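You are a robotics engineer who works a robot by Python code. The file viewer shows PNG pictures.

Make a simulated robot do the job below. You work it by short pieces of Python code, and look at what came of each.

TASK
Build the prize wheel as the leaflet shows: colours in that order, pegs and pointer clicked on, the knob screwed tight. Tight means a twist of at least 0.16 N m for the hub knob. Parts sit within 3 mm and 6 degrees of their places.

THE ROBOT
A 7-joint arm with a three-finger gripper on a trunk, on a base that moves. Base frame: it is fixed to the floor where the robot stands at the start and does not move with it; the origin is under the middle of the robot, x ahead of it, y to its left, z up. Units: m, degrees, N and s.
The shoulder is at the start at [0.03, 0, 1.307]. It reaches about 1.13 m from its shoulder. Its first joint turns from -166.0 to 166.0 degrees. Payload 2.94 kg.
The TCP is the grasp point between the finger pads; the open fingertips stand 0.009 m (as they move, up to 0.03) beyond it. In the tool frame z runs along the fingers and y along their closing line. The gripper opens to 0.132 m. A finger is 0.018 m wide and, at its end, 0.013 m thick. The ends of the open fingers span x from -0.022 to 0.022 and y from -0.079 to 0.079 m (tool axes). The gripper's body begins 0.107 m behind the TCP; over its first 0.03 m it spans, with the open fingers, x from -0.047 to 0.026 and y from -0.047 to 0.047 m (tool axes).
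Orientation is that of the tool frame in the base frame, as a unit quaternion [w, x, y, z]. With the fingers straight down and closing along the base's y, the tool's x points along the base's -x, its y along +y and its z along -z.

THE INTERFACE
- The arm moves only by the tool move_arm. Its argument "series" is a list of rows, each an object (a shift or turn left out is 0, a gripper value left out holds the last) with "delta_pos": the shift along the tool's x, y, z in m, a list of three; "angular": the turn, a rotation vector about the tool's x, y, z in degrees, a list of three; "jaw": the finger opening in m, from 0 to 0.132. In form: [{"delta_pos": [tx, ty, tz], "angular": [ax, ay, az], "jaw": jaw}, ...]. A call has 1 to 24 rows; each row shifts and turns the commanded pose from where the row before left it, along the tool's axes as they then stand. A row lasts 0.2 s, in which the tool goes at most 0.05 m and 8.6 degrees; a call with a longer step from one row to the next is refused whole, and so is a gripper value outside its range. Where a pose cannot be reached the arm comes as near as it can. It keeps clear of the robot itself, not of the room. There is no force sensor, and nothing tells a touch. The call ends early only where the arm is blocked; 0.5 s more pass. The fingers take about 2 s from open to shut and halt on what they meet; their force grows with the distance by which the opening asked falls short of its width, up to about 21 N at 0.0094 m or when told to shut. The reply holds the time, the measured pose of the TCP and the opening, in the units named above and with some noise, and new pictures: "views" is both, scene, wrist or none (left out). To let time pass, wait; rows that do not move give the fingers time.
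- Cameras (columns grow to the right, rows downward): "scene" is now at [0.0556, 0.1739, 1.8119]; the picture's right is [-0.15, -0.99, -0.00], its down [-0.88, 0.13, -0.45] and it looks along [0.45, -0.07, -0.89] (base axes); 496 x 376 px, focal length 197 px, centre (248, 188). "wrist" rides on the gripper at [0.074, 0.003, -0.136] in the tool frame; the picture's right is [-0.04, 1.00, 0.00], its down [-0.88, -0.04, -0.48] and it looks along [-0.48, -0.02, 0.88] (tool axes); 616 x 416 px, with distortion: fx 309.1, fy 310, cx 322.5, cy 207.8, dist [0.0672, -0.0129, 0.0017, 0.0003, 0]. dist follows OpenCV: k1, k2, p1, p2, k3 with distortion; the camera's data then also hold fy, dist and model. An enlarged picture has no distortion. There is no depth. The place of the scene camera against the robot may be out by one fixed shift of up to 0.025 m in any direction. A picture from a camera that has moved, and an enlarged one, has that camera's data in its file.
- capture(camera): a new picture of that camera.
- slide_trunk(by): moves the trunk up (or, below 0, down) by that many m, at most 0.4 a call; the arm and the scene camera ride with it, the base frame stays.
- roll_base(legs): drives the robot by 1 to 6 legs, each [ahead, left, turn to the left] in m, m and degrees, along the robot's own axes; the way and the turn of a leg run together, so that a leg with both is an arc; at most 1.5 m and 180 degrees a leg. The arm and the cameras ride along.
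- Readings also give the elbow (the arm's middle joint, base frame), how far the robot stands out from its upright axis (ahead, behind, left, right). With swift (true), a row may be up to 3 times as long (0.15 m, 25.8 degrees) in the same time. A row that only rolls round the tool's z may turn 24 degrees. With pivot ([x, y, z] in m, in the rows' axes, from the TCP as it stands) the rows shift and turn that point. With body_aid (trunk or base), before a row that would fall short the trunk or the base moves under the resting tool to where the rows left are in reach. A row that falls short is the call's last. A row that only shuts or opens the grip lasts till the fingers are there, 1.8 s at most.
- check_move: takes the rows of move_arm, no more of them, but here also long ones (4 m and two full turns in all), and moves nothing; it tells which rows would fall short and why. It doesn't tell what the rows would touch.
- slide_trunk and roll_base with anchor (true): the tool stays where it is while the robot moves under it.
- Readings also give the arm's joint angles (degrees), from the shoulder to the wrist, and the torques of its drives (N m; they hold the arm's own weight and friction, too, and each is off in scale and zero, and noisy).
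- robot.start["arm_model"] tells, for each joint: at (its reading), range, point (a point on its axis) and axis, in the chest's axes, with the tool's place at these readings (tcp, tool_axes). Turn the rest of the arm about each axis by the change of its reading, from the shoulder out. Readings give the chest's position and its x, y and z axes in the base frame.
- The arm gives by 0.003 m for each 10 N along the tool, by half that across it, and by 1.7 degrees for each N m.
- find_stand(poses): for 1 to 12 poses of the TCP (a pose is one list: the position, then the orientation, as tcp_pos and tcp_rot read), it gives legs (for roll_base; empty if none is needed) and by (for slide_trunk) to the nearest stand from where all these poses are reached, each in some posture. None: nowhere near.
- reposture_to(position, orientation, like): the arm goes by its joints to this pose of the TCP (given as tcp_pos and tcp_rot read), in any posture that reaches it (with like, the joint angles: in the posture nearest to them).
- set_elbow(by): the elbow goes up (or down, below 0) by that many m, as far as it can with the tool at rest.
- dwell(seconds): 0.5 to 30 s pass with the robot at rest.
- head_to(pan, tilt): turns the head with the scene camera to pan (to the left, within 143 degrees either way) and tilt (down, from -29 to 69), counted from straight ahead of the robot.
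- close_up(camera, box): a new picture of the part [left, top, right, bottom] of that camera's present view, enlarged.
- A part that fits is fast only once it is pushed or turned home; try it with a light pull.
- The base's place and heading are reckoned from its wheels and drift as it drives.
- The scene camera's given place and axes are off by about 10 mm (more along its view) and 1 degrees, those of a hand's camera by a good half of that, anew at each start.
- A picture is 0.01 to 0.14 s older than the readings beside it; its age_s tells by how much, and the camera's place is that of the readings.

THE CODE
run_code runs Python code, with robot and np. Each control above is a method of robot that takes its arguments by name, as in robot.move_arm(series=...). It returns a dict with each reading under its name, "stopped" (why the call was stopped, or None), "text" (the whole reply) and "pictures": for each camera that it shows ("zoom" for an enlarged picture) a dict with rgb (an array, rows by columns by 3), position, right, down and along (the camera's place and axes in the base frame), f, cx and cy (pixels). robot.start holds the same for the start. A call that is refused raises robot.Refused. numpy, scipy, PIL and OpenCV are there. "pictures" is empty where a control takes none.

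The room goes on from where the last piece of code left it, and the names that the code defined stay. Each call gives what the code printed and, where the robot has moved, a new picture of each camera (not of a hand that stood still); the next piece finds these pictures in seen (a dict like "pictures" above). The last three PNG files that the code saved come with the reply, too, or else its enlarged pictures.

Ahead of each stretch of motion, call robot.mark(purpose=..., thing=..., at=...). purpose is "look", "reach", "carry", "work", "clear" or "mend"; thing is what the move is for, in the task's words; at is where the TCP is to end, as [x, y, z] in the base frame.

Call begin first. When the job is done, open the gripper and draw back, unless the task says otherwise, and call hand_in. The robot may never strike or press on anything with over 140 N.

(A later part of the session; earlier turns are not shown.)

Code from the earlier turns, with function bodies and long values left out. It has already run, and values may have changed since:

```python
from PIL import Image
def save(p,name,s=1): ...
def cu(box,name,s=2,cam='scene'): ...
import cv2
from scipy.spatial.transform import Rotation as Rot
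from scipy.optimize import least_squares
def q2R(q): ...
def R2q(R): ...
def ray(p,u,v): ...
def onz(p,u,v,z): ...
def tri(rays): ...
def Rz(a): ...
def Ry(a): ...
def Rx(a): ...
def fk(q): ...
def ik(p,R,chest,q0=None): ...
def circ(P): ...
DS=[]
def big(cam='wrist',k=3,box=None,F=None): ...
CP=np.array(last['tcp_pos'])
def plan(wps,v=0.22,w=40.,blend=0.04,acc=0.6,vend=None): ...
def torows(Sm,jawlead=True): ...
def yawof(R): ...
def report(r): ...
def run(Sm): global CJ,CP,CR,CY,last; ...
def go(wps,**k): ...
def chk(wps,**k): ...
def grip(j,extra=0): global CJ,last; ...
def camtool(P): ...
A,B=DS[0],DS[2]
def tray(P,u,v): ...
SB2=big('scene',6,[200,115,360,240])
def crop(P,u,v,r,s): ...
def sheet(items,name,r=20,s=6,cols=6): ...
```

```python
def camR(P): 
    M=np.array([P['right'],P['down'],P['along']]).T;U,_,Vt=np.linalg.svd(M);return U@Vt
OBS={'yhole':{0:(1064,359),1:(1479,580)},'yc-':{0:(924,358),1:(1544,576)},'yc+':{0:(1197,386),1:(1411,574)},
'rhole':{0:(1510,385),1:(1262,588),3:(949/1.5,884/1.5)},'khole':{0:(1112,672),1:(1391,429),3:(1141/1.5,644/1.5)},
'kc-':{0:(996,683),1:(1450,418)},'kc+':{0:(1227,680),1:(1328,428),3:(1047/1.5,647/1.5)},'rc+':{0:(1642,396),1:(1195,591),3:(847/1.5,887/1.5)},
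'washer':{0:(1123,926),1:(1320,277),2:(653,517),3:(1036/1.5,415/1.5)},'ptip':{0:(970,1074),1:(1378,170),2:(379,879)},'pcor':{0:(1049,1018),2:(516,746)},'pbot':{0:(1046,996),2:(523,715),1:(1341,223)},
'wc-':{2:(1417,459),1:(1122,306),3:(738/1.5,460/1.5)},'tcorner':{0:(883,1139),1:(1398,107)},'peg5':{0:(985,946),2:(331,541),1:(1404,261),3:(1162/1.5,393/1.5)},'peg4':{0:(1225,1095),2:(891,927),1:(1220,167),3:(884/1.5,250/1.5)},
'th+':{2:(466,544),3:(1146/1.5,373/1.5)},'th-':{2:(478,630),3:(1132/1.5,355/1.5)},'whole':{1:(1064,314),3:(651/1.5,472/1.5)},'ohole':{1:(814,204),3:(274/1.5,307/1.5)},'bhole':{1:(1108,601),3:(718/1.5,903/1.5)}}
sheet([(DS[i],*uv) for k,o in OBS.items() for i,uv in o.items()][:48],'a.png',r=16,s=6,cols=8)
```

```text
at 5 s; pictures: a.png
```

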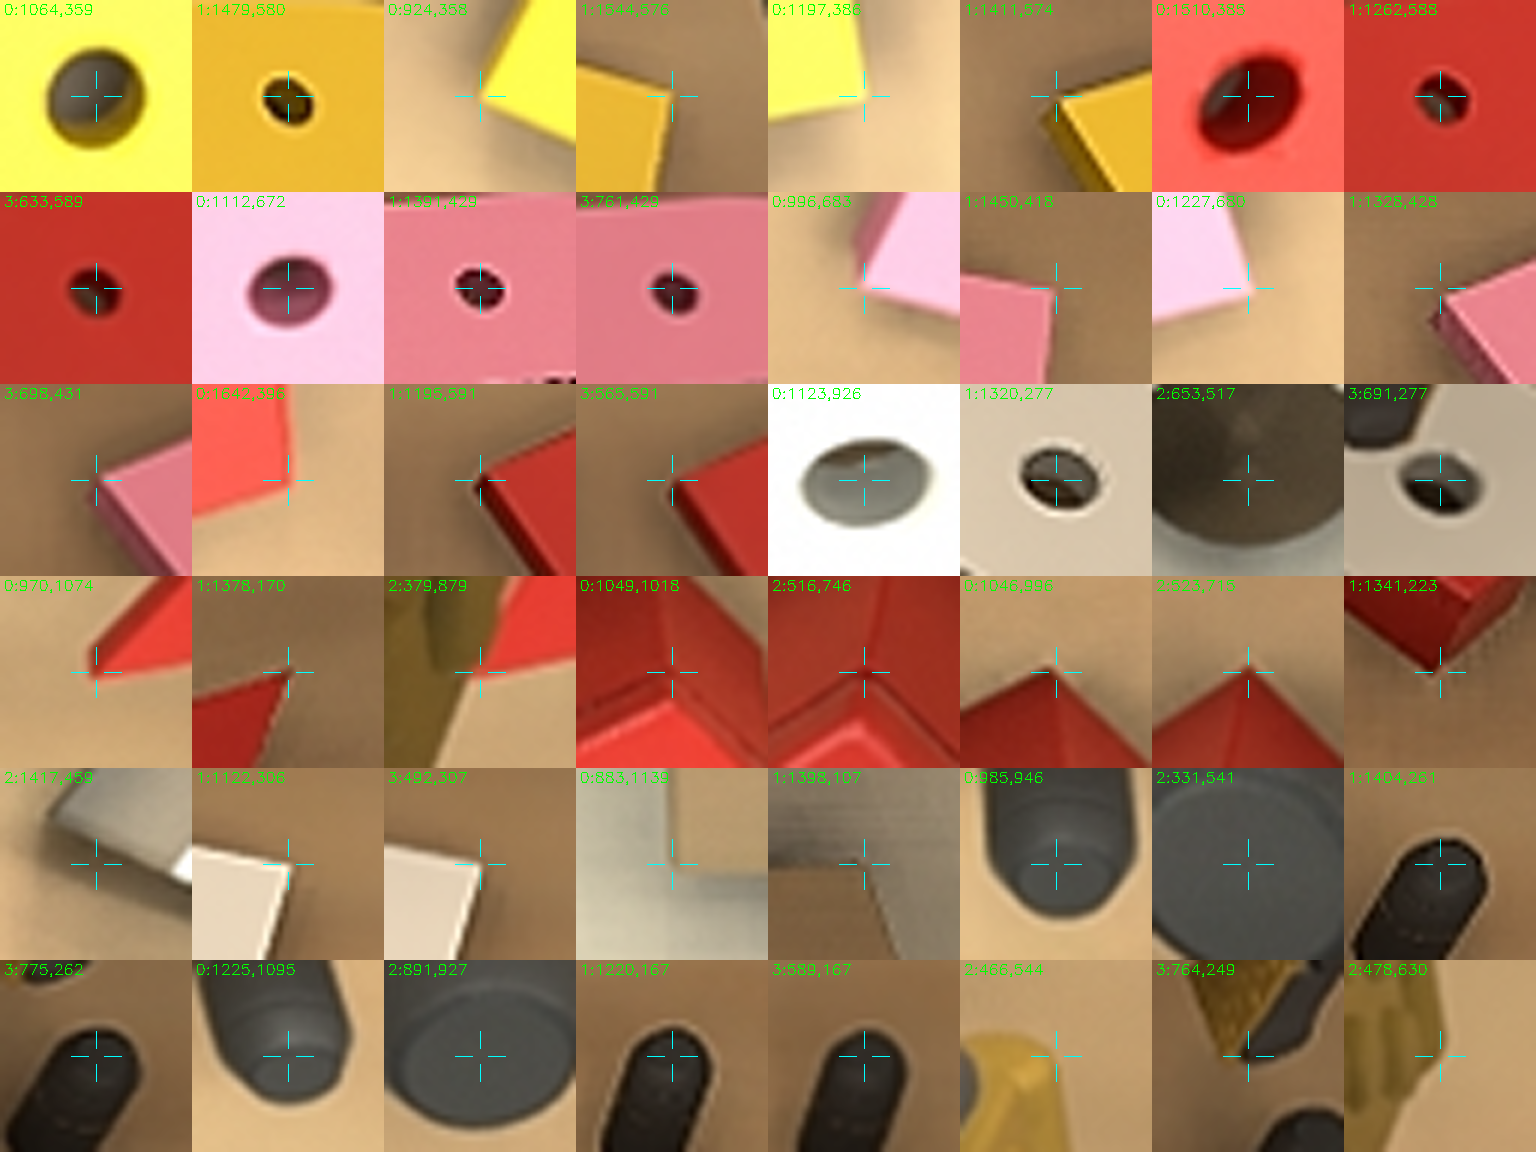

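```python
OBS['wc-'][2]=(1429.5,460);OBS['pcor']={0:(1049,1022.5),2:(515,754)};OBS['peg5'][0]=(986,949);OBS['peg4'][0]=(1226,1097);OBS['th+'][3]=(761.5,249);OBS['tcorner'][0]=(883,1141)
OBS['yhole'][1]=(1479,581);OBS['rc+'][0]=(1642.5,397);OBS['kc+'][1]=(1329,430);OBS['kc+'][3]=(699,431);OBS['yc+'][1]=(1412,575)
SAMEZ=[['yhole','yc-','yc+','rhole','khole','kc-','kc+','rc+','wc-','whole','ohole','bhole'],['peg5','peg4'],['th+','th-'],['pbot','tcorner'],['ptip','pcor']]
def rv(v): return Rot.from_rotvec(v).as_matrix()
HE=np.zeros(6);SE=np.zeros(6);VP={}
def pose(P,he=None,se=None,vp=None):
    he=HE if he is None else he;se=SE if se is None else se
    R=camR(P);o=np.array(P['position']);e=he if P['cam']=='wrist' else se
    o=o+R@e[:3];R=R@rv(e[3:])
    vp=VP.get(P['id']) if vp is None else vp
    if vp is not None: o=o+vp[:3];R=rv(vp[3:])@R
    return o,R
def projo(P,o,R,X):
    c=(np.atleast_2d(X)-o)@R;return np.c_[P['f']*c[:,0]/c[:,2]+P['cx'],P['f']*c[:,1]/c[:,2]+P['cy']]
def proj(P,X): return projo(P,*pose(P),X)
def cray(P,u,v):
    o,R=pose(P);d=R@np.array([(u-P['cx'])/P['f'],(v-P['cy'])/P['f'],1]);return o,d/np.linalg.norm(d)
def conz(P,u,v,z):
    o,d=cray(P,u,v);return o+d*(z-o[2])/d[2]
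def BA(verbose=True,sp=0.0007,sr=0.12):
    global HE,SE,VP,XP
    names=[k for k,o in OBS.items() if len(o)>=2];views=sorted({i for k in names for i in OBS[k]})
    X0=np.array([tri([cray(DS[i],*uv) for i,uv in OBS[k].items()])[0] for k in names])
    ix={k:i for i,k in enumerate(names)}
    for g in SAMEZ:
        g2=[k for k in g if k in ix]
        if not g2: continue
        zz=np.median([X0[ix[k],2] for k in g2])
        for k in g2:
            i,uv=list(OBS[k].items())[0];X0[ix[k]]=conz(DS[i],*uv,zz)
    vo={i:([ix[k] for k in names if i in OBS[k]],np.array([OBS[k][i] for k in names if i in OBS[k]],float)) for i in views}
    nv=len(views)
    def f(x,split=False):
        he,se=x[:6],x[6:12];vp=x[12:12+6*nv].reshape(-1,6);X=x[12+6*nv:].reshape(-1,3);out=[];px={}
        for j,i in enumerate(views):
            e=projo(DS[i],*pose(DS[i],he,se,vp[j]),X[vo[i][0]])-vo[i][1];px[i]=e;e=e.ravel()/0.8
            out.append(np.sign(e)*np.sqrt(2*4*(np.sqrt(1+e*e/4)-1)+1e-12))
        out+=[he[:3]/0.005,he[3:]/np.radians(0.5),se[:3]/0.02,se[3:]/np.radians(1),(vp[:,:3]/sp).ravel(),(vp[:,3:]/np.radians(sr)).ravel()]
        for g in SAMEZ:
            zz=np.array([X[ix[k],2] for k in g if k in ix])
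            if len(zz)>1: out.append((zz-zz.mean())/0.0002)
        return px if split else np.concatenate(out)
    s=least_squares(f,np.r_[HE,SE,np.concatenate([VP.get(i,np.zeros(6)) for i in views]),X0.ravel()],x_scale=1e-3)
    x=s.x;HE,SE=x[:6].copy(),x[6:12].copy();VP={i:x[12+6*j:18+6*j].copy() for j,i in enumerate(views)};XP=dict(zip(names,x[12+6*nv:].reshape(-1,3)))
    C=np.sqrt(np.diag(np.linalg.pinv(s.jac.T@s.jac)))
    print('cost',s.cost,'HE',HE[:3]*1000,np.degrees(HE[3:]),'sd',C[:3]*1000,np.degrees(C[3:6]));print('SE',SE[:3]*1000,np.degrees(SE[3:]))
    px=f(x,True)
    for i in views:
        e=np.linalg.norm(px[i],axis=1);print(i,DS[i]['cam'],(VP[i][:3]*1000).round(2),np.degrees(VP[i][3:]).round(2),'rms',np.sqrt((e**2).mean()).round(2),[(names[vo[i][0][j]],round(e[j],1)) for j in np.where(e>2.0)[0]])
    if verbose:
        for k in names: print(k,XP[k],(C[12+6*nv+3*ix[k]:][:3]*1000).round(1))
BA()
o,R=pose(DS[2]);print(o,o-XP['th+'],o-XP['th-'],o-XP['washer'])
```

```text
cost 18.09973493311616 HE [-1.0361 -0.4074  0.8375] [-0.2869  0.1734  0.4432] sd [4.8614 4.8649 4.8564] [0.2072 0.2069 0.245 ]
SE [-15.8958  -4.5245 -14.6324] [ 0.3544  0.149  -0.2079]
0 wrist [ 0.05 -0.11 -0.11] [-0.03  0.   -0.01] rms 0.49 []
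1 scene [ 0.13 -0.16 -0.15] [-0.01  0.    0.02] rms 0.72 []
2 wrist [-0.05  0.09  0.09] [ 0.05 -0.02 -0.  ] rms 0.29 []
3 scene [-0.13  0.18  0.16] [ 0.   -0.01 -0.02] rms 0.88 [('th-', np.float64(2.5))]
yhole [ 0.4387 -0.3581  0.8365] [5.  5.  5.1]
yc- [ 0.4352 -0.4173  0.8365] [5.  5.  5.1]
yc+ [ 0.453  -0.3006  0.8365] [5.  5.  5.1]
rhole [ 0.4597 -0.1654  0.8365] [5.  5.1 5.1]
khole [ 0.5969 -0.3304  0.8365] [5.  5.  5.1]
kc- [ 0.6001 -0.3892  0.8365] [5.1 5.  5.1]
kc+ [ 0.6045 -0.2719  0.8365] [5.  5.  5.1]
rc+ [ 0.4675 -0.1062  0.8364] [5.  5.2 5.1]
washer [ 0.7744 -0.3159  0.8378] [5.1 5.1 5.2]
ptip [ 0.8906 -0.4103  0.8486] [5.3 5.2 5.2]
pcor [ 0.8434 -0.3604  0.8486] [5.2 5.1 5.2]
pbot [ 0.8421 -0.3601  0.8303] [5.2 5.1 5.3]
wc- [ 0.7694 -0.1096  0.8365] [5.1 5.2 5.1]
tcorner [ 0.9869 -0.4738  0.8303] [5.7 5.3 5.3]
peg5 [ 0.7702 -0.3979  0.8538] [5.1 5.1 5.2]
peg4 [ 0.9156 -0.2453  0.8538] [5.2 5.2 5.2]
th+ [ 0.7425 -0.3472  0.9227] [5.1 5.  5.6]
th- [ 0.7597 -0.3475  0.9227] [5.1 5.  5.6]
whole [ 0.7689 -0.0501  0.8365] [5.3 5.2 5.1]
ohole [0.9415 0.1823 0.8365] [5.9 5.5 5.1]
bhole [ 0.4686 -0.0281  0.8365] [5.1 5.2 5.1]
[ 0.6773 -0.3117  1.0713] [-0.0651  0.0356  0.1485] [-0.0824  0.0359  0.1486] [-0.0971  0.0043  0.2335]
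at 5 s; pictures: none, as the robot has not moved
```

```python
Ls=[[(541,596),(466,544)],[(565,688),(478,630)],[(371,688),(348,614)],[(241,818),(286,712)]]
Rs=[[(1380,485),(891,455)],[(1360,590),(884,545)],[(1349,633),(881,590)],[(1333,718),(874,668)],[(1579,549),(1024,503)],[(1744,657),(1106,587)]]
sheet([(DS[i*2],*f[i]) for f in Ls+Rs for i in (0,1)],'a.png',r=50,s=3,cols=5)
RCT=np.mean([camtool(P)[1] for P in (DS[0],DS[2])],axis=0);RCT=Rot.from_matrix(RCT).as_matrix()
def tdir(P,u,v): 
    d=RCT@rv(HE[3:])@np.array([(u-P['cx'])/P['f'],(v-P['cy'])/P['f'],1]);return d/np.linalg.norm(d)
for dz in (0.014,0.016,0.018,0.020):
    print(dz)
    for s,F in((-1,Ls),(1,Rs)):
        for a,b in F:
            X,e=tri([(np.array([0,-s*(0.132-0.0746)/2,dz]),tdir(DS[0],*a)),(np.zeros(3),tdir(DS[2],*b))]);print('  ',s,(X*1000).round(1),round(e[0]*1000,2))
```

```text
0.014
   -1 [-63.8 -33.9 142.8] 0.6
   -1 [-80.6 -34.1 142.7] 0.79
   -1 [-61.6 -45.3 114.8] 0.86
   -1 [-60.3 -44.8  88.8] 0.94
   1 [-51.4  36.  141.9] 0.65
   1 [-67.2  35.5 140.5] 1.32
   1 [-76.6  36.2 142.9] 1.01
   1 [-91.8  35.6 141.3] 1.22
   1 [-49.   46.8 113.6] 0.84
   1 [-48.6  46.7  88.7] 0.85
0.016
   -1 [-65.3 -34.9 147. ] 0.25
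   -1 [-82.5 -35.2 147. ] 0.37
   -1 [-63.5 -47.1 119.2] 0.48
   -1 [-62.5 -46.8  92.8] 0.51
   1 [-52.6  37.1 146.1] 0.37
   1 [-68.9  36.7 144.9] 0.97
   1 [-78.5  37.4 147.3] 0.61
   1 [-94.1  36.8 145.8] 0.76
   1 [-50.5  48.6 118.1] 0.53
   1 [-50.5  48.9  92.8] 0.48
0.018
   -1 [-66.7 -35.9 151.1] 0.11
   -1 [-84.4 -36.3 151.3] 0.06
   -1 [-65.4 -48.8 123.6] 0.11
   -1 [-64.7 -48.9  96.8] 0.08
   1 [-53.8  38.2 150.3] 0.08
   1 [-70.6  37.8 149.2] 0.62
   1 [-80.4  38.6 151.7] 0.22
   1 [-96.5  38.1 150.3] 0.3
   1 [-52.1  50.5 122.5] 0.23
   1 [-52.3  51.1  96.9] 0.12
0.02
   -1 [-68.2 -37.  155.3] 0.46
   -1 [-86.4 -37.4 155.6] 0.48
   -1 [-67.3 -50.6 128. ] 0.27
   -1 [-66.9 -51.  100.9] 0.35
   1 [-55.   39.3 154.5] 0.21
   1 [-72.2  39.  153.6] 0.27
   1 [-82.3  39.8 156.1] 0.18
   1 [-98.9  39.3 154.8] 0.15
   1 [-53.6  52.3 126.9] 0.08
   1 [-54.1  53.3 101. ] 0.24
at 5 s; pictures: a.png
```

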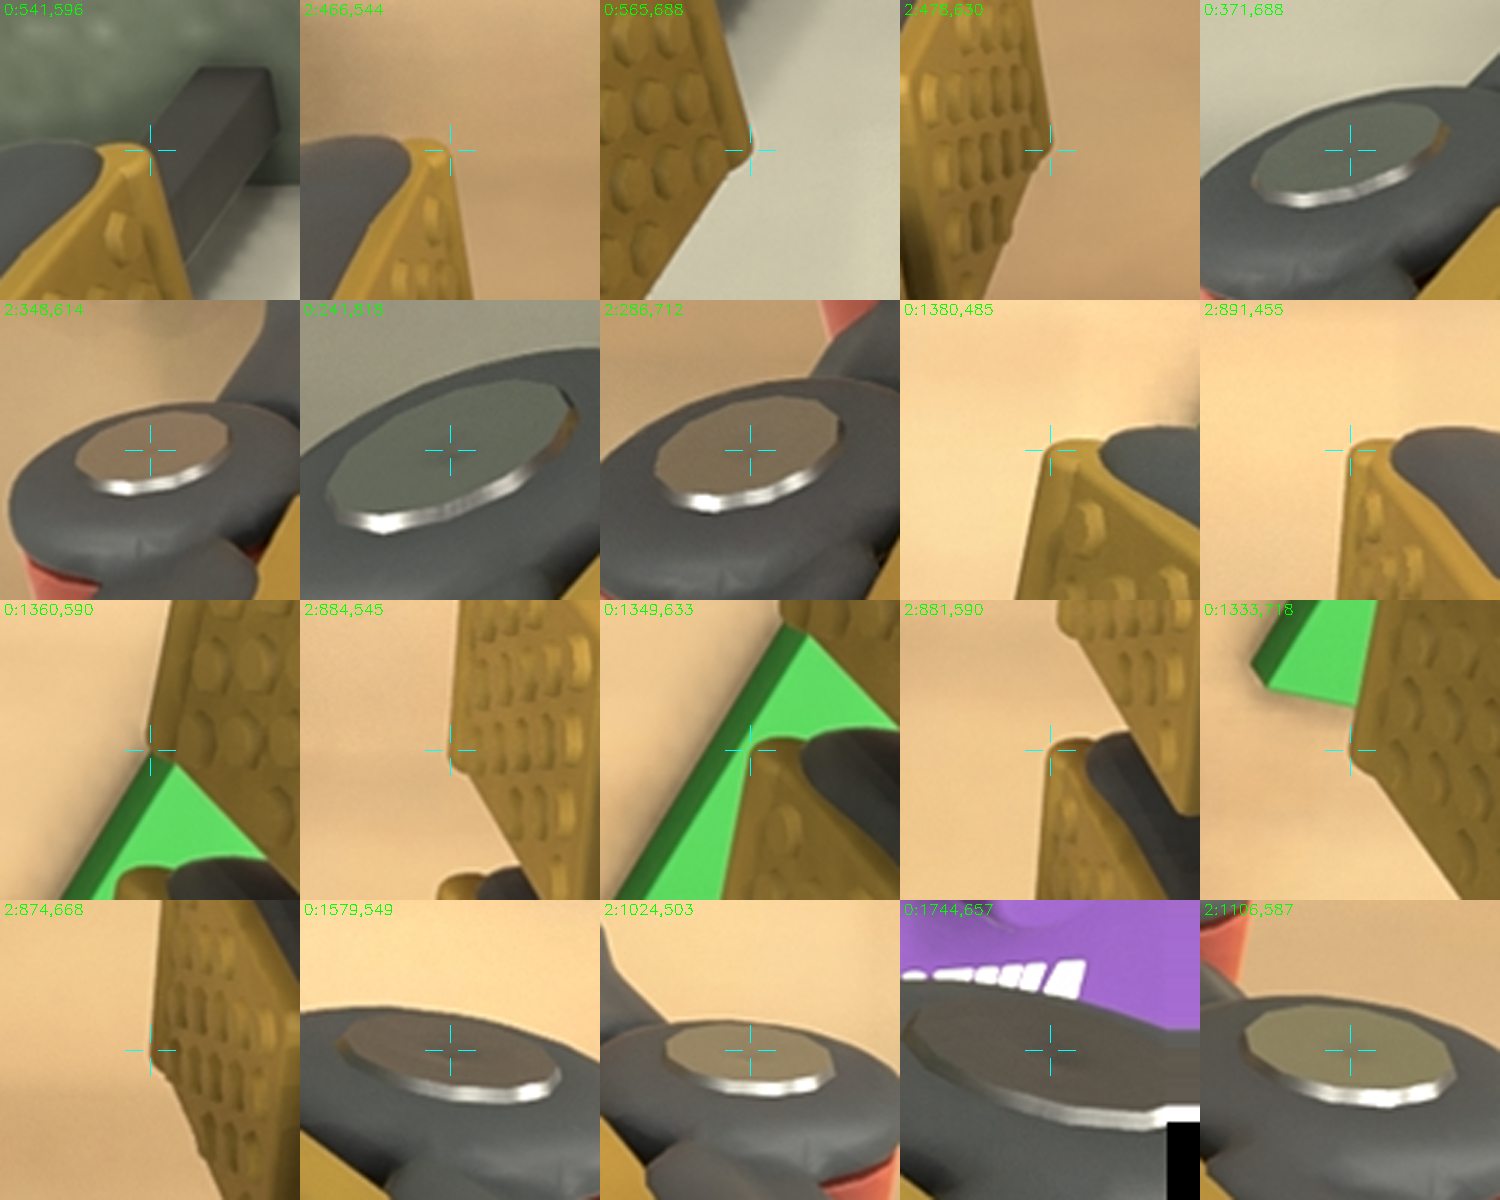

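```python
from scipy.ndimage import map_coordinates,gaussian_filter1d
CAMN=np.array([0.074,0.003,-0.136]);CAMT=np.array([0.0758,-0.0011,-0.125])
HE0=RCT.T@(CAMT-CAMN)
import inspect
def BA(verbose=True,sp=0.0007,sr=0.12,hs=(0.0007,0.0005,0.001)):
    global HE,SE,VP,XP
    names=[k for k,o in OBS.items() if len(o)>=2];views=sorted({i for k in names for i in OBS[k]})
    X0=np.array([tri([cray(DS[i],*uv) for i,uv in OBS[k].items()])[0] for k in names])
    ix={k:i for i,k in enumerate(names)}
    for j,k in enumerate(names):
        if k in XP: X0[j]=XP[k]
        elif not 0.8<X0[j,2]<1.0:
            i,uv=list(OBS[k].items())[0];X0[j]=conz(DS[i],*uv,0.83)
    vo={i:([ix[k] for k in names if i in OBS[k]],np.array([OBS[k][i] for k in names if i in OBS[k]],float)) for i in views}
    nv=len(views)
    def f(x,split=False):
        he,se=x[:6],x[6:12];vp=x[12:12+6*nv].reshape(-1,6);X=x[12+6*nv:].reshape(-1,3);out=[];px={}
        for j,i in enumerate(views):
            e=projo(DS[i],*pose(DS[i],he,se,vp[j]),X[vo[i][0]])-vo[i][1];px[i]=e;e=e.ravel()/0.8
            out.append(np.sign(e)*np.sqrt(2*4*(np.sqrt(1+e*e/4)-1)+1e-12))
        out+=[(RCT@(he[:3]-HE0))/np.array(hs),he[3:]/np.radians(0.5),se[:3]/0.02,se[3:]/np.radians(1),(vp[:,:3]/sp).ravel(),(vp[:,3:]/np.radians(sr)).ravel()]
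        for g in SAMEZ:
            zz=np.array([X[ix[k],2] for k in g if k in ix])
            if len(zz)>1: out.append((zz-zz.mean())/0.0002)
        return px if split else np.concatenate(out)
    s=least_squares(f,np.r_[HE,SE,np.concatenate([VP.get(i,np.zeros(6)) for i in views]),X0.ravel()],x_scale=1e-3,max_nfev=40)
    x=s.x;HE,SE=x[:6].copy(),x[6:12].copy();VP.update({i:x[12+6*j:18+6*j].copy() for j,i in enumerate(views)});XP=dict(zip(names,x[12+6*nv:].reshape(-1,3)))
    C=np.sqrt(np.diag(np.linalg.pinv(s.jac.T@s.jac)))
    print('cost',round(s.cost,1),'cam in tool',(CAMN+RCT@HE[:3])*1000,'rot',np.degrees(HE[3:]),'sd',C[:3]*1000,np.degrees(C[3:6]));print('SE',SE[:3]*1000,np.degrees(SE[3:]))
    px=f(x,True)
    for i in views:
        e=np.linalg.norm(px[i],axis=1);print(i,DS[i]['cam'],(VP[i][:3]*1000).round(2),np.degrees(VP[i][3:]).round(2),'n',len(e),'rms',np.sqrt((e**2).mean()).round(2),[(names[vo[i][0][j]],float(round(e[j],1))) for j in np.where(e>2.0)[0]])
    if verbose:
        for k in names: print(k,XP[k],(C[12+6*nv+3*ix[k]:][:3]*1000).round(1))
BA(False)
def edges(P,X,Xn,sr=5,mode='any',thr=6):
    """X: 3D pts, Xn: 3D pts displaced along the outward normal. returns subpixel edge px, ok mask"""
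    a=proj(P,X);n=proj(P,Xn)-a;n/=np.linalg.norm(n,axis=1)[:,None]
    return edges2(P,a,n,sr,mode,thr)
def edges2(P,a,n,sr=5,mode='any',thr=6):
    t=np.arange(-sr-2,sr+2.01,0.25);S=a[:,None,:]+t[None,:,None]*n[:,None,:]
    tg=np.c_[-n[:,1],n[:,0]];im=P['rgb'];V=0
    for k in(-1,0,1):
        Q=S+k*tg[:,None,:]
        V=V+np.stack([map_coordinates(im[...,c],[Q[...,1]-.5,Q[...,0]-.5],order=1,output=np.float32) for c in range(3)],-1)/3
    G=gaussian_filter1d(V,2.5,axis=1,order=1)*4
    g=np.linalg.norm(G,axis=2)/np.sqrt(3) if mode=='any' else (G.mean(2) if mode=='up' else -G.mean(2) if mode=='down' else G@np.array(mode))
    g[:,:8]=0;g[:,-8:]=0
    i=(g*(1-0.25*(t/(sr+2))**2)).argmax(1);r=np.arange(len(a));i=i.clip(1,len(t)-2)
    y0,y1,y2=g[r,i-1],g[r,i],g[r,i+1];off=np.clip(0.5*(y0-y2)/np.minimum(y0-2*y1+y2,-1e-6),-1,1)
    ok=(y1>thr)&(i>8)&(i<len(t)-9)&(a[:,0]>sr+4)&(a[:,1]>sr+4)&(a[:,0]<im.shape[1]-sr-4)&(a[:,1]<im.shape[0]-sr-4)
    return a+(t[i]+off*.25)[:,None]*n,ok
def backz(P,uv,z):
    o,R=pose(P);d=np.c_[(uv[:,0]-P['cx'])/P['f'],(uv[:,1]-P['cy'])/P['f'],np.ones(len(uv))]@R.T
    return o+d*((z-o[2])/d[:,2])[:,None]
def cpts(c,r,a0=0,a1=360,n=90):
    a=np.radians(np.linspace(a0,a1,n));return np.array(c)+r*np.c_[np.cos(a),np.sin(a),0*a]
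def fitc(P,c,r,a0=0,a1=360,srs=(8,4,2),mode='any',fixr=False,n=90,thr=6):
    c=np.array(c,float)
    for sr in srs:
        uv,ok=edges(P,cpts(c,r,a0,a1,n),cpts(c,r+1e-4,a0,a1,n),sr,mode,thr);Q=backz(P,uv[ok],c[2])[:,:2]
        r0=r
        s=least_squares(lambda x:(np.linalg.norm(Q-x[:2],axis=1)-(r0 if fixr else x[2]))*1000,[c[0],c[1],r],loss='cauchy',f_scale=0.15,x_scale=1e-3)
        c[:2]=s.x[:2];r=r0 if fixr else s.x[2]
    return c,r,(int(ok.sum()),float(np.median(np.abs(s.fun)).round(3)))
def draw(P,curves,name,box=None,s=2):
    U=[proj(P,c) for c in curves]
    if box is None:
        A_=np.vstack(U);box=[max(0,A_[:,0].min()-40),max(0,A_[:,1].min()-40),A_[:,0].max()+40,A_[:,1].max()+40]
    box=[int(b) for b in box];im=cv2.resize(P['rgb'][box[1]:box[3],box[0]:box[2]],None,fx=s,fy=s,interpolation=cv2.INTER_CUBIC)
    for u in U:
        for p in ((u-box[:2])*s-0.5): cv2.circle(im,(int(round(p[0]*8)),int(round(p[1]*8))),6,(0,255,255),-1,cv2.LINE_AA,3)
    if name: Image.fromarray(im).save(name)
    return im
wz=XP['washer'];print(wz,XP['pbot'],XP['yhole'],XP['peg5'])
for i in (0,1,2,3):
    print(i,fitc(DS[i],wz,0.026,mode='down' if i in(0,2) else 'any'),fitc(DS[i],wz,0.006,srs=(4,2)))
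c,rw,_=fitc(DS[0],wz,0.026,mode='down')
Image.fromarray(np.hstack([draw(DS[0],[cpts(c,rw,n=40),cpts(c-[0,0,h],rw,90,270,n=20)],None,[1063,865,1183,975],4) for h in(0.008,0.010,0.012)])).save('a.png')
```

```text
cost 17.7 cam in tool [  75.7987   -1.1086 -124.9859] rot [-0.2782  0.1843  0.4687] sd [0.5003 0.7772 0.9395] [0.207  0.2068 0.2446]
SE [-12.9289   0.3442  -6.7187] [ 0.3183  0.152  -0.178 ]
0 wrist [ 0.03 -0.11 -0.09] [-0.03  0.   -0.01] n 15 rms 0.49 []
1 scene [ 0.13 -0.16 -0.16] [-0.01  0.    0.02] n 18 rms 0.72 []
2 wrist [-0.03  0.1   0.08] [ 0.05 -0.02 -0.  ] n 9 rms 0.29 []
3 scene [-0.13  0.18  0.16] [ 0.   -0.01 -0.02] n 13 rms 0.87 [('th-', 2.4)]
[ 0.7726 -0.3189  0.8276] [ 0.8402 -0.3632  0.8202] [ 0.4368 -0.361   0.8264] [ 0.7683 -0.4009  0.8437]
0 (array([ 0.7741, -0.3186,  0.8276]), np.float64(0.027391573701580723), (89, 0.07)) (array([ 0.7731, -0.3188,  0.8276]), np.float64(0.006139919212466731), (90, 0.061))
1 (array([ 0.7733, -0.3196,  0.8276]), np.float64(0.027072066623131403), (90, 0.048)) (array([ 0.7727, -0.3192,  0.8276]), np.float64(0.006325975683433568), (90, 0.089))
2 (array([ 0.7733, -0.319 ,  0.8276]), np.float64(0.027138076991661302), (89, 0.031)) (array([ 0.7729, -0.319 ,  0.8276]), np.float64(0.006293973611309048), (90, 0.014))
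3 (array([ 0.7732, -0.3199,  0.8276]), np.float64(0.02710750816719471), (84, 0.047)) (array([ 0.7725, -0.3194,  0.8276]), np.float64(0.006313257103587173), (90, 0.121))
at 5 s; pictures: a.png
```

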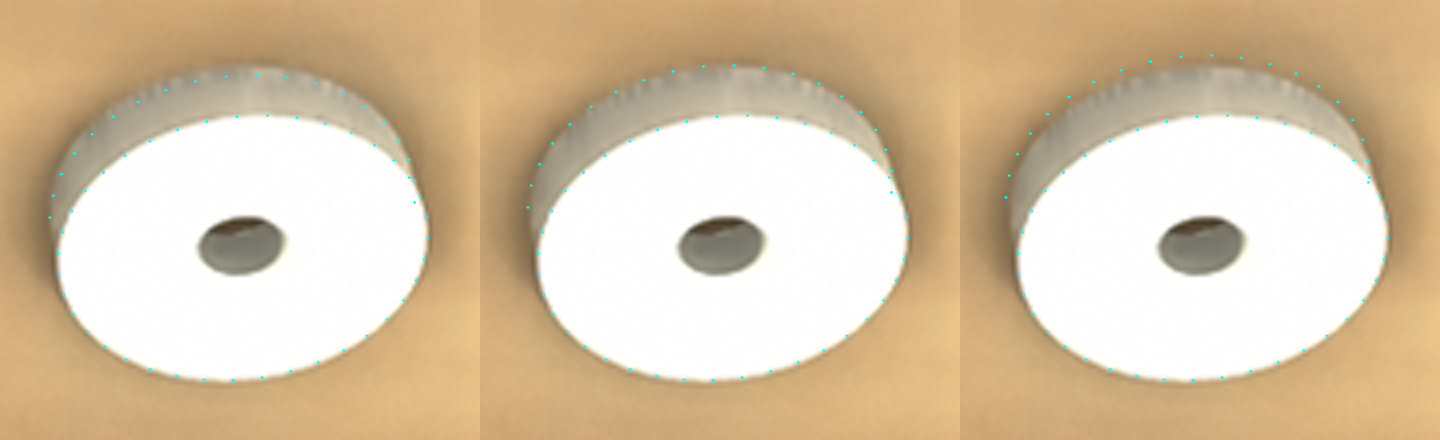

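```python
ZT=0.8185
def tcp_est(P):
    o,R=pose(P);Rt=R@rv(HE[3:]).T@RCT.T
    return o-Rt@(CAMN+RCT@HE[:3]),Rt
def off(P):
    t,Rt=tcp_est(P);return t-P['CP']
print(tcp_est(DS[2]),off(DS[2]),off(DS[0]))
OFF=off(DS[2])
tgt=np.array([0.7729,-0.3190,ZT+0.0295+0.003])
robot.mark(purpose='reach',thing='white washer',at=tgt.tolist())
go([(tgt-OFF+[0,0,0.04],0,0.072),(tgt-OFF,0,0.072)],v=0.15,vend=0.25)
B=big(box=[180,100,480,380]);save(B,'a.png')
print(tcp_est(B),off(B))
S=big('scene',6,[280,130,350,190]);save(S,'b.png',2)
```

```text
(array([ 0.751 , -0.3139,  0.936 ]), array([[-1.    ,  0.002 , -0.0028],
       [ 0.002 ,  1.    , -0.0011],
       [ 0.0028, -0.0011, -1.    ]])) [-0.001   0.0031  0.001 ] [-0.      0.0021 -0.0003]
t 7.0 stop None tcp [0.7708, -0.3191, 0.8508] err mm [-3.1  3.   0.8] rot err [ 0.34  0.23 -0.23] w 0.0718 q [26.3, 60.3, 20.0, 59.7, 0.4, 39.9, -26.4] tau [-1.61, -40.08, -24.55, -7.06, 0.32, -0.01, -0.22] chest z 1.3059
(array([ 0.7719, -0.3193,  0.8523]), array([[-1.    ,  0.0035, -0.0023],
       [ 0.0035,  1.    ,  0.0042],
       [ 0.0023,  0.0042, -1.    ]])) [-0.002   0.0028  0.0023]
at 7 s; pictures: scene, wrist, a.png, b.png
```

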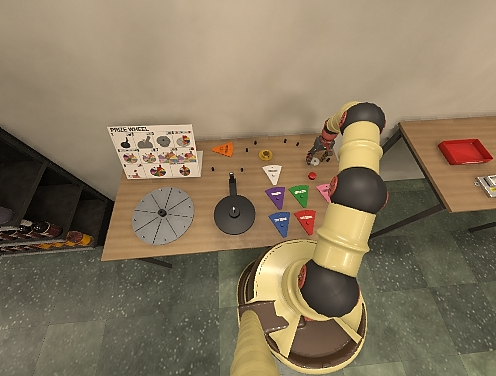

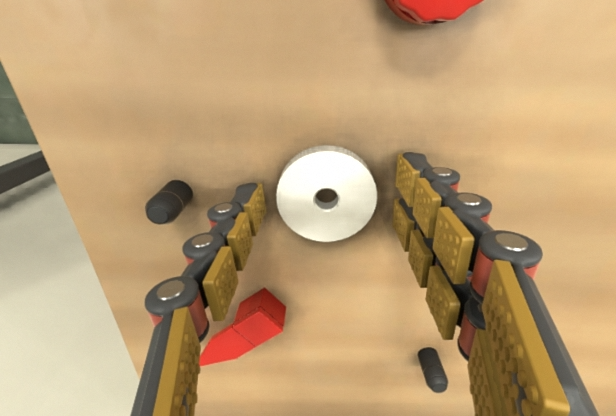

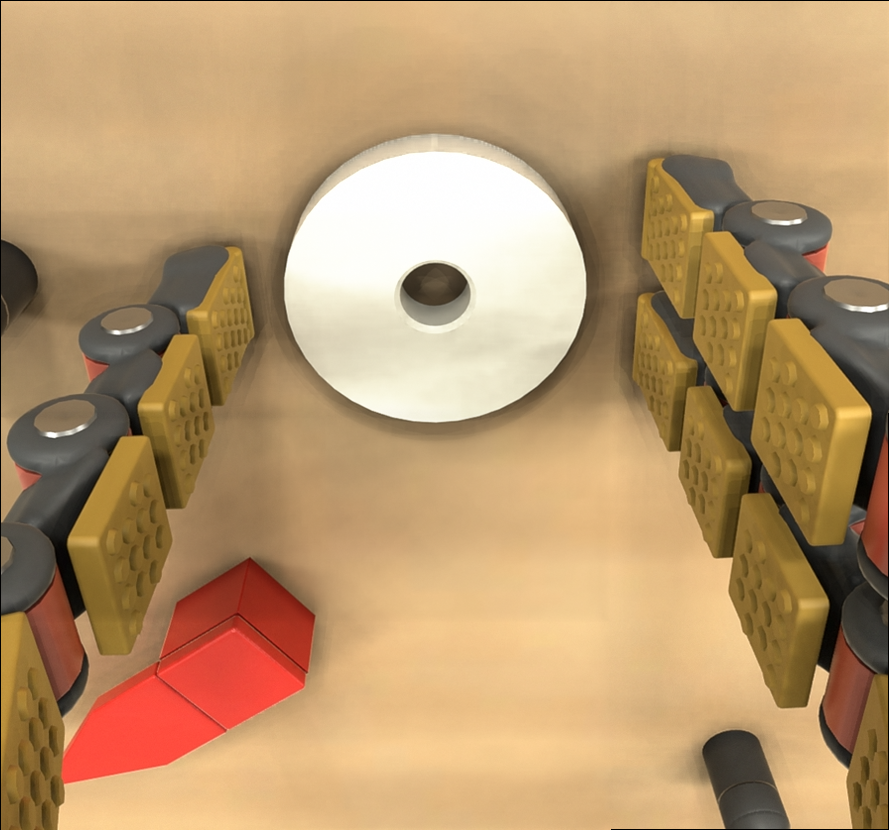

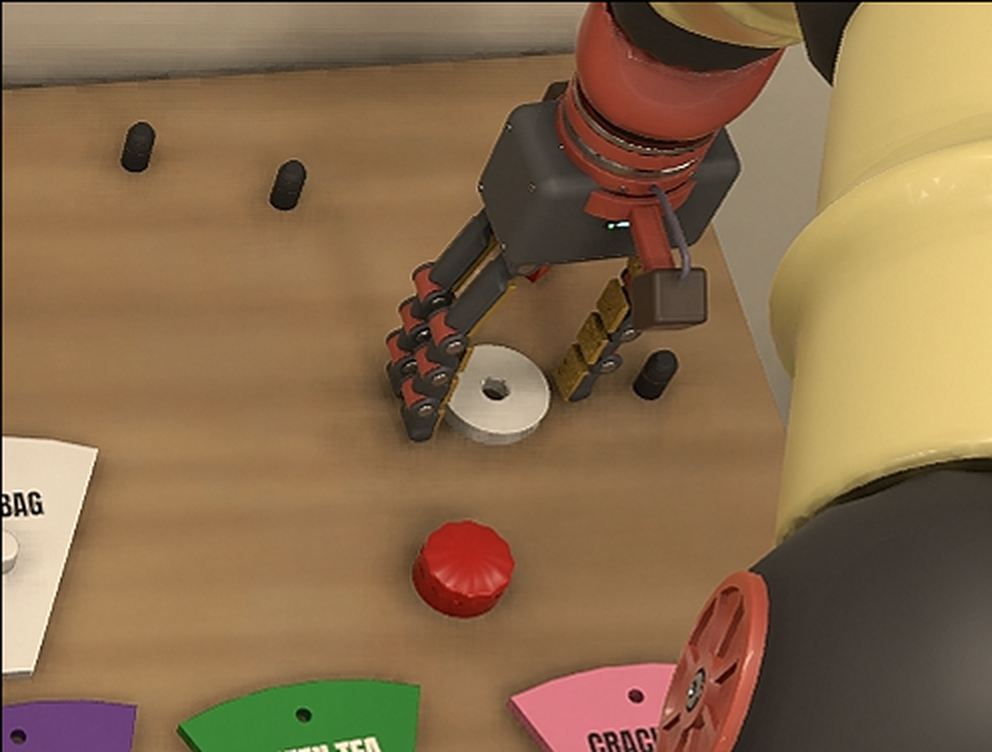

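```python
def fit3(P,c,r,**k):
    """circle of known radius r: returns 3D centre (depth from size)"""
    c2,r2,q=fitc(P,c,r,**k);o,_=pose(P);return o+(c2-o)*r/r2,q
def totool(P,X):
    t,Rt=tcp_est(P);return Rt.T@(np.array(X)-t)
B=DS[4]
for P in (DS[0],DS[2],B):
    X,q=fit3(P,[0.7732,-0.319,0.8285],0.0271,srs=(10,5,2));print(X,q,totool(P,X)*1000)
```

```text
[ 0.7695 -0.3196  0.8318] (89, 0.071) [-354.6493   96.4541  265.1381]
[ 0.7731 -0.319   0.828 ] (89, 0.031) [-22.4721  -4.9577 107.971 ]
[ 0.7725 -0.3206  0.8287] (90, 0.033) [-0.675  -1.417  23.6226]
at 7 s; pictures: none, as the robot has not moved
```

```python
go([(CP+[0.0005,-0.0012,-0.0015],0,0.066)],v=0.05)
grip(0.044)
B=big(box=[215,120,425,260]);save(B,'a.png',1.5)
X,q=fit3(B,[0.7732,-0.319,0.8285],0.0271,srs=(10,5,2));print(X,q,totool(B,X)*1000)
S=DS[1]
c0=conz(S,839,596,ZT+0.008);print(c0)
for z_ in (0.005,0.01): print(fitc(S,[c0[0],c0[1],ZT+z_],0.105,20,340,srs=(8,4,2)))
def height_on(P,u,v,xy):
    o,d=cray(P,u,v);t=((np.array(xy)-o[:2])@d[:2])/(d[:2]@d[:2]);X=o+t*d;return X
im=cv2.resize(S['rgb'][520:640,780:900],None,fx=8,fy=8,interpolation=cv2.INTER_CUBIC);Image.fromarray(((im/255.)**0.6*255).astype(np.uint8)).save('b.png')
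```

```text
t 8.3 stop None tcp [0.7715, -0.3194, 0.8507] err mm [-2.9  3.9  2.2] rot err [ 0.    0.46 -0.23] w 0.0654 q [26.2, 60.7, 19.8, 59.3, -0.2, 40.1, -25.8] tau [-1.62, -39.23, -25.09, -7.56, 0.29, 0.11, -0.21] chest z 1.3058
t 9.9 stop None tcp [0.7712, -0.319, 0.851] err mm [-3.2  4.3  2.5] rot err [ 0.    0.   -0.23] w 0.0511 q [26.2, 60.4, 20.1, 59.7, 0.1, 39.5, -26.1] tau [-1.68, -38.36, -24.57, -7.45, 0.25, 0.13, -0.14] chest z 1.3058
[ 0.7715 -0.3198  0.8275] (87, 0.038) [ 0.3723  0.0217 22.0994]
[0.5059 0.2033 0.8265]
(array([0.5097, 0.2028, 0.8235]), np.float64(0.11176785471928016), (90, 0.42))
(array([0.5078, 0.2027, 0.8285]), np.float64(0.11120171281909477), (90, 0.414))
at 10 s; pictures: scene, wrist, a.png, b.png
```

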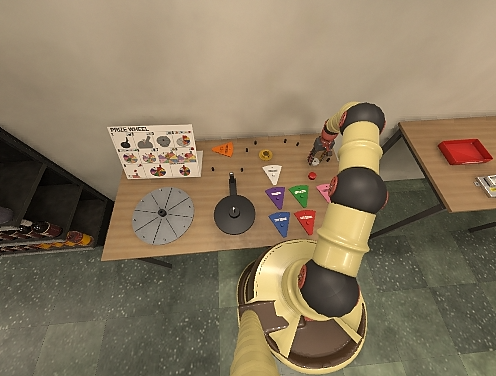

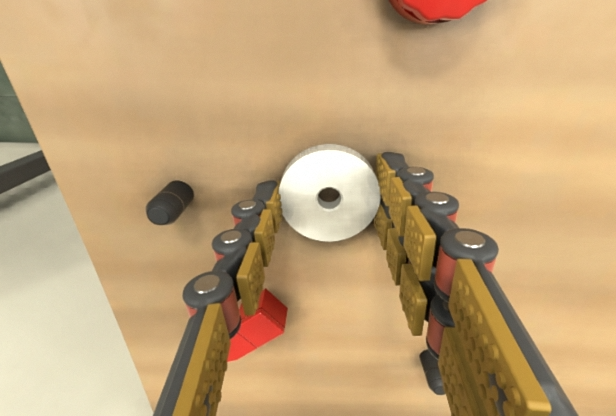

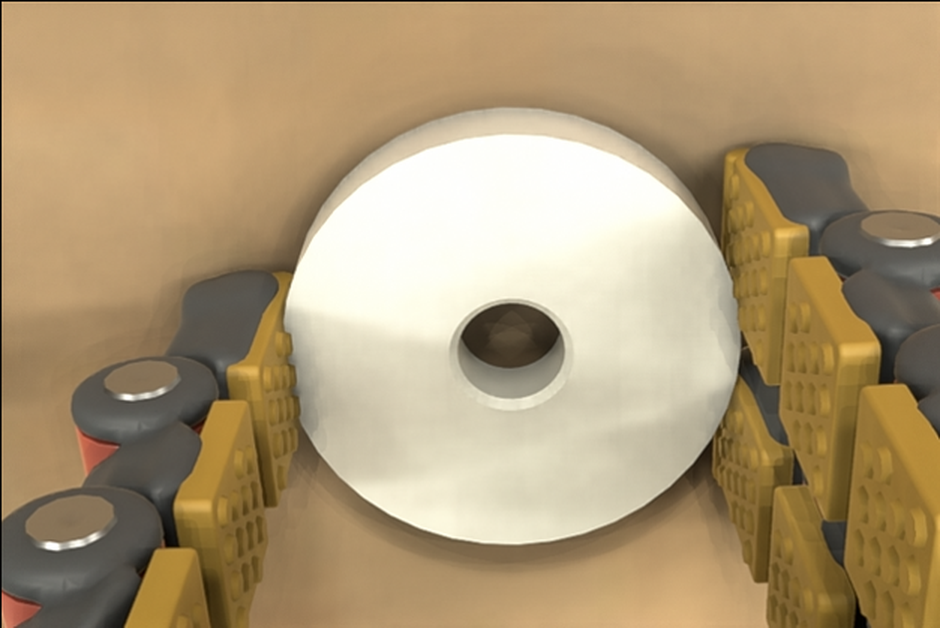

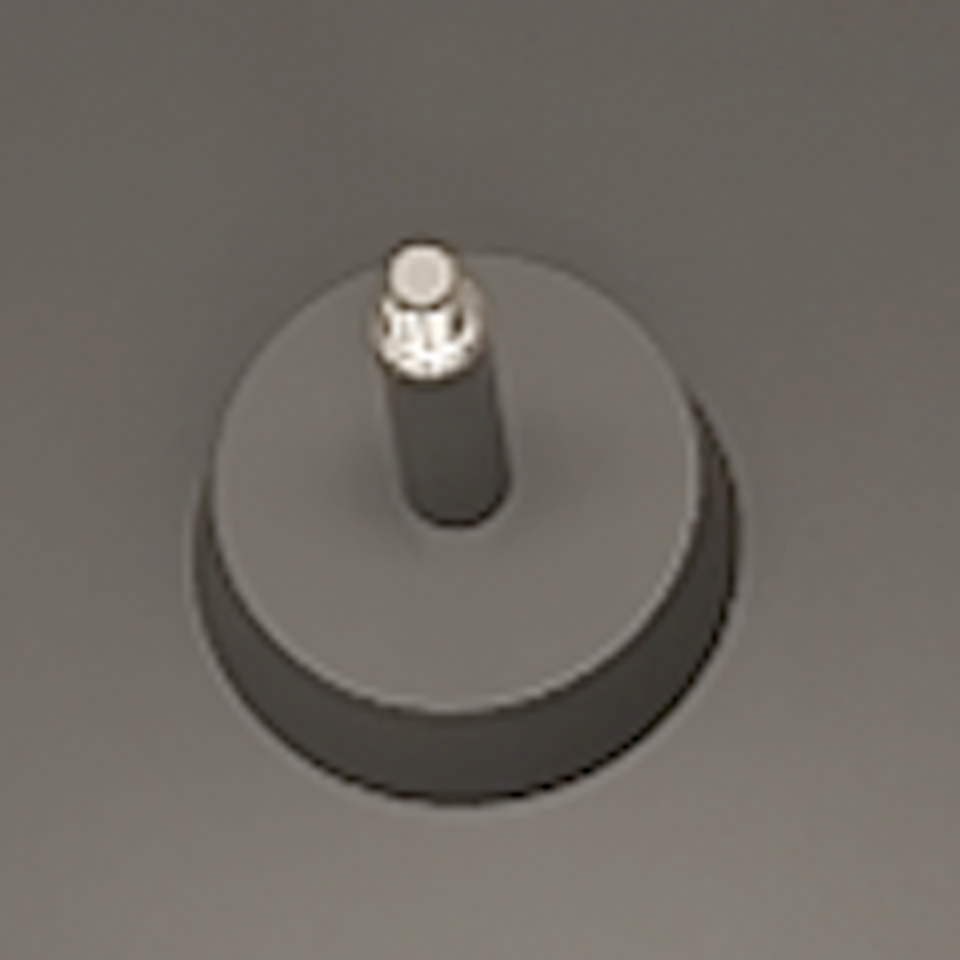

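```python
AXY=np.array([0.508,0.2027])
for n,u,v in [('boss',837,580.25),('tip',832.6,554.5),('shoulder',833.6,561),('boss bottom',838.5,589)]: print(n,height_on(S,u,v,AXY))
mf=conz(S,824,406,ZT+0.01);print('mast foot',mf,height_on(S,819,352,mf[:2]+[0.003,0]))
WT=totool(B,X)
```

```text
boss [0.508  0.2028 0.8605]
tip [0.508  0.2028 0.9201]
shoulder [0.508  0.2029 0.9057]
boss bottom [0.508  0.2028 0.8387]
mast foot [0.6969 0.1954 0.8285] [0.6999 0.1929 0.9216]
at 10 s; pictures: none, as the robot has not moved
```

```python
robot.mark(purpose='carry',thing='white washer onto the axle',at=[0.508,0.203,0.893])
go([(CP+[0,0,0.09],0,None),((0.60,0.05,0.99),0,None),((0.552,0.182,0.972),0,None)],blend=0.08)
B=big();save(B,'a.png')
S=big('scene',6,[100,120,290,250]);save(S,'b.png',1.3)
```

```text
t 14.5 stop None tcp [0.5519, 0.1865, 0.9754] err mm [-0.1  4.5  3.4] rot err [-0.11  0.   -0.23] w 0.0511 q [-23.4, 18.1, 36.3, 104.3, -0.1, 21.1, 23.7] tau [-2.84, -25.34, -19.82, -3.86, 0.18, -0.06, -0.16] chest z 1.3063
at 14 s; pictures: scene, wrist, a.png, b.png
```

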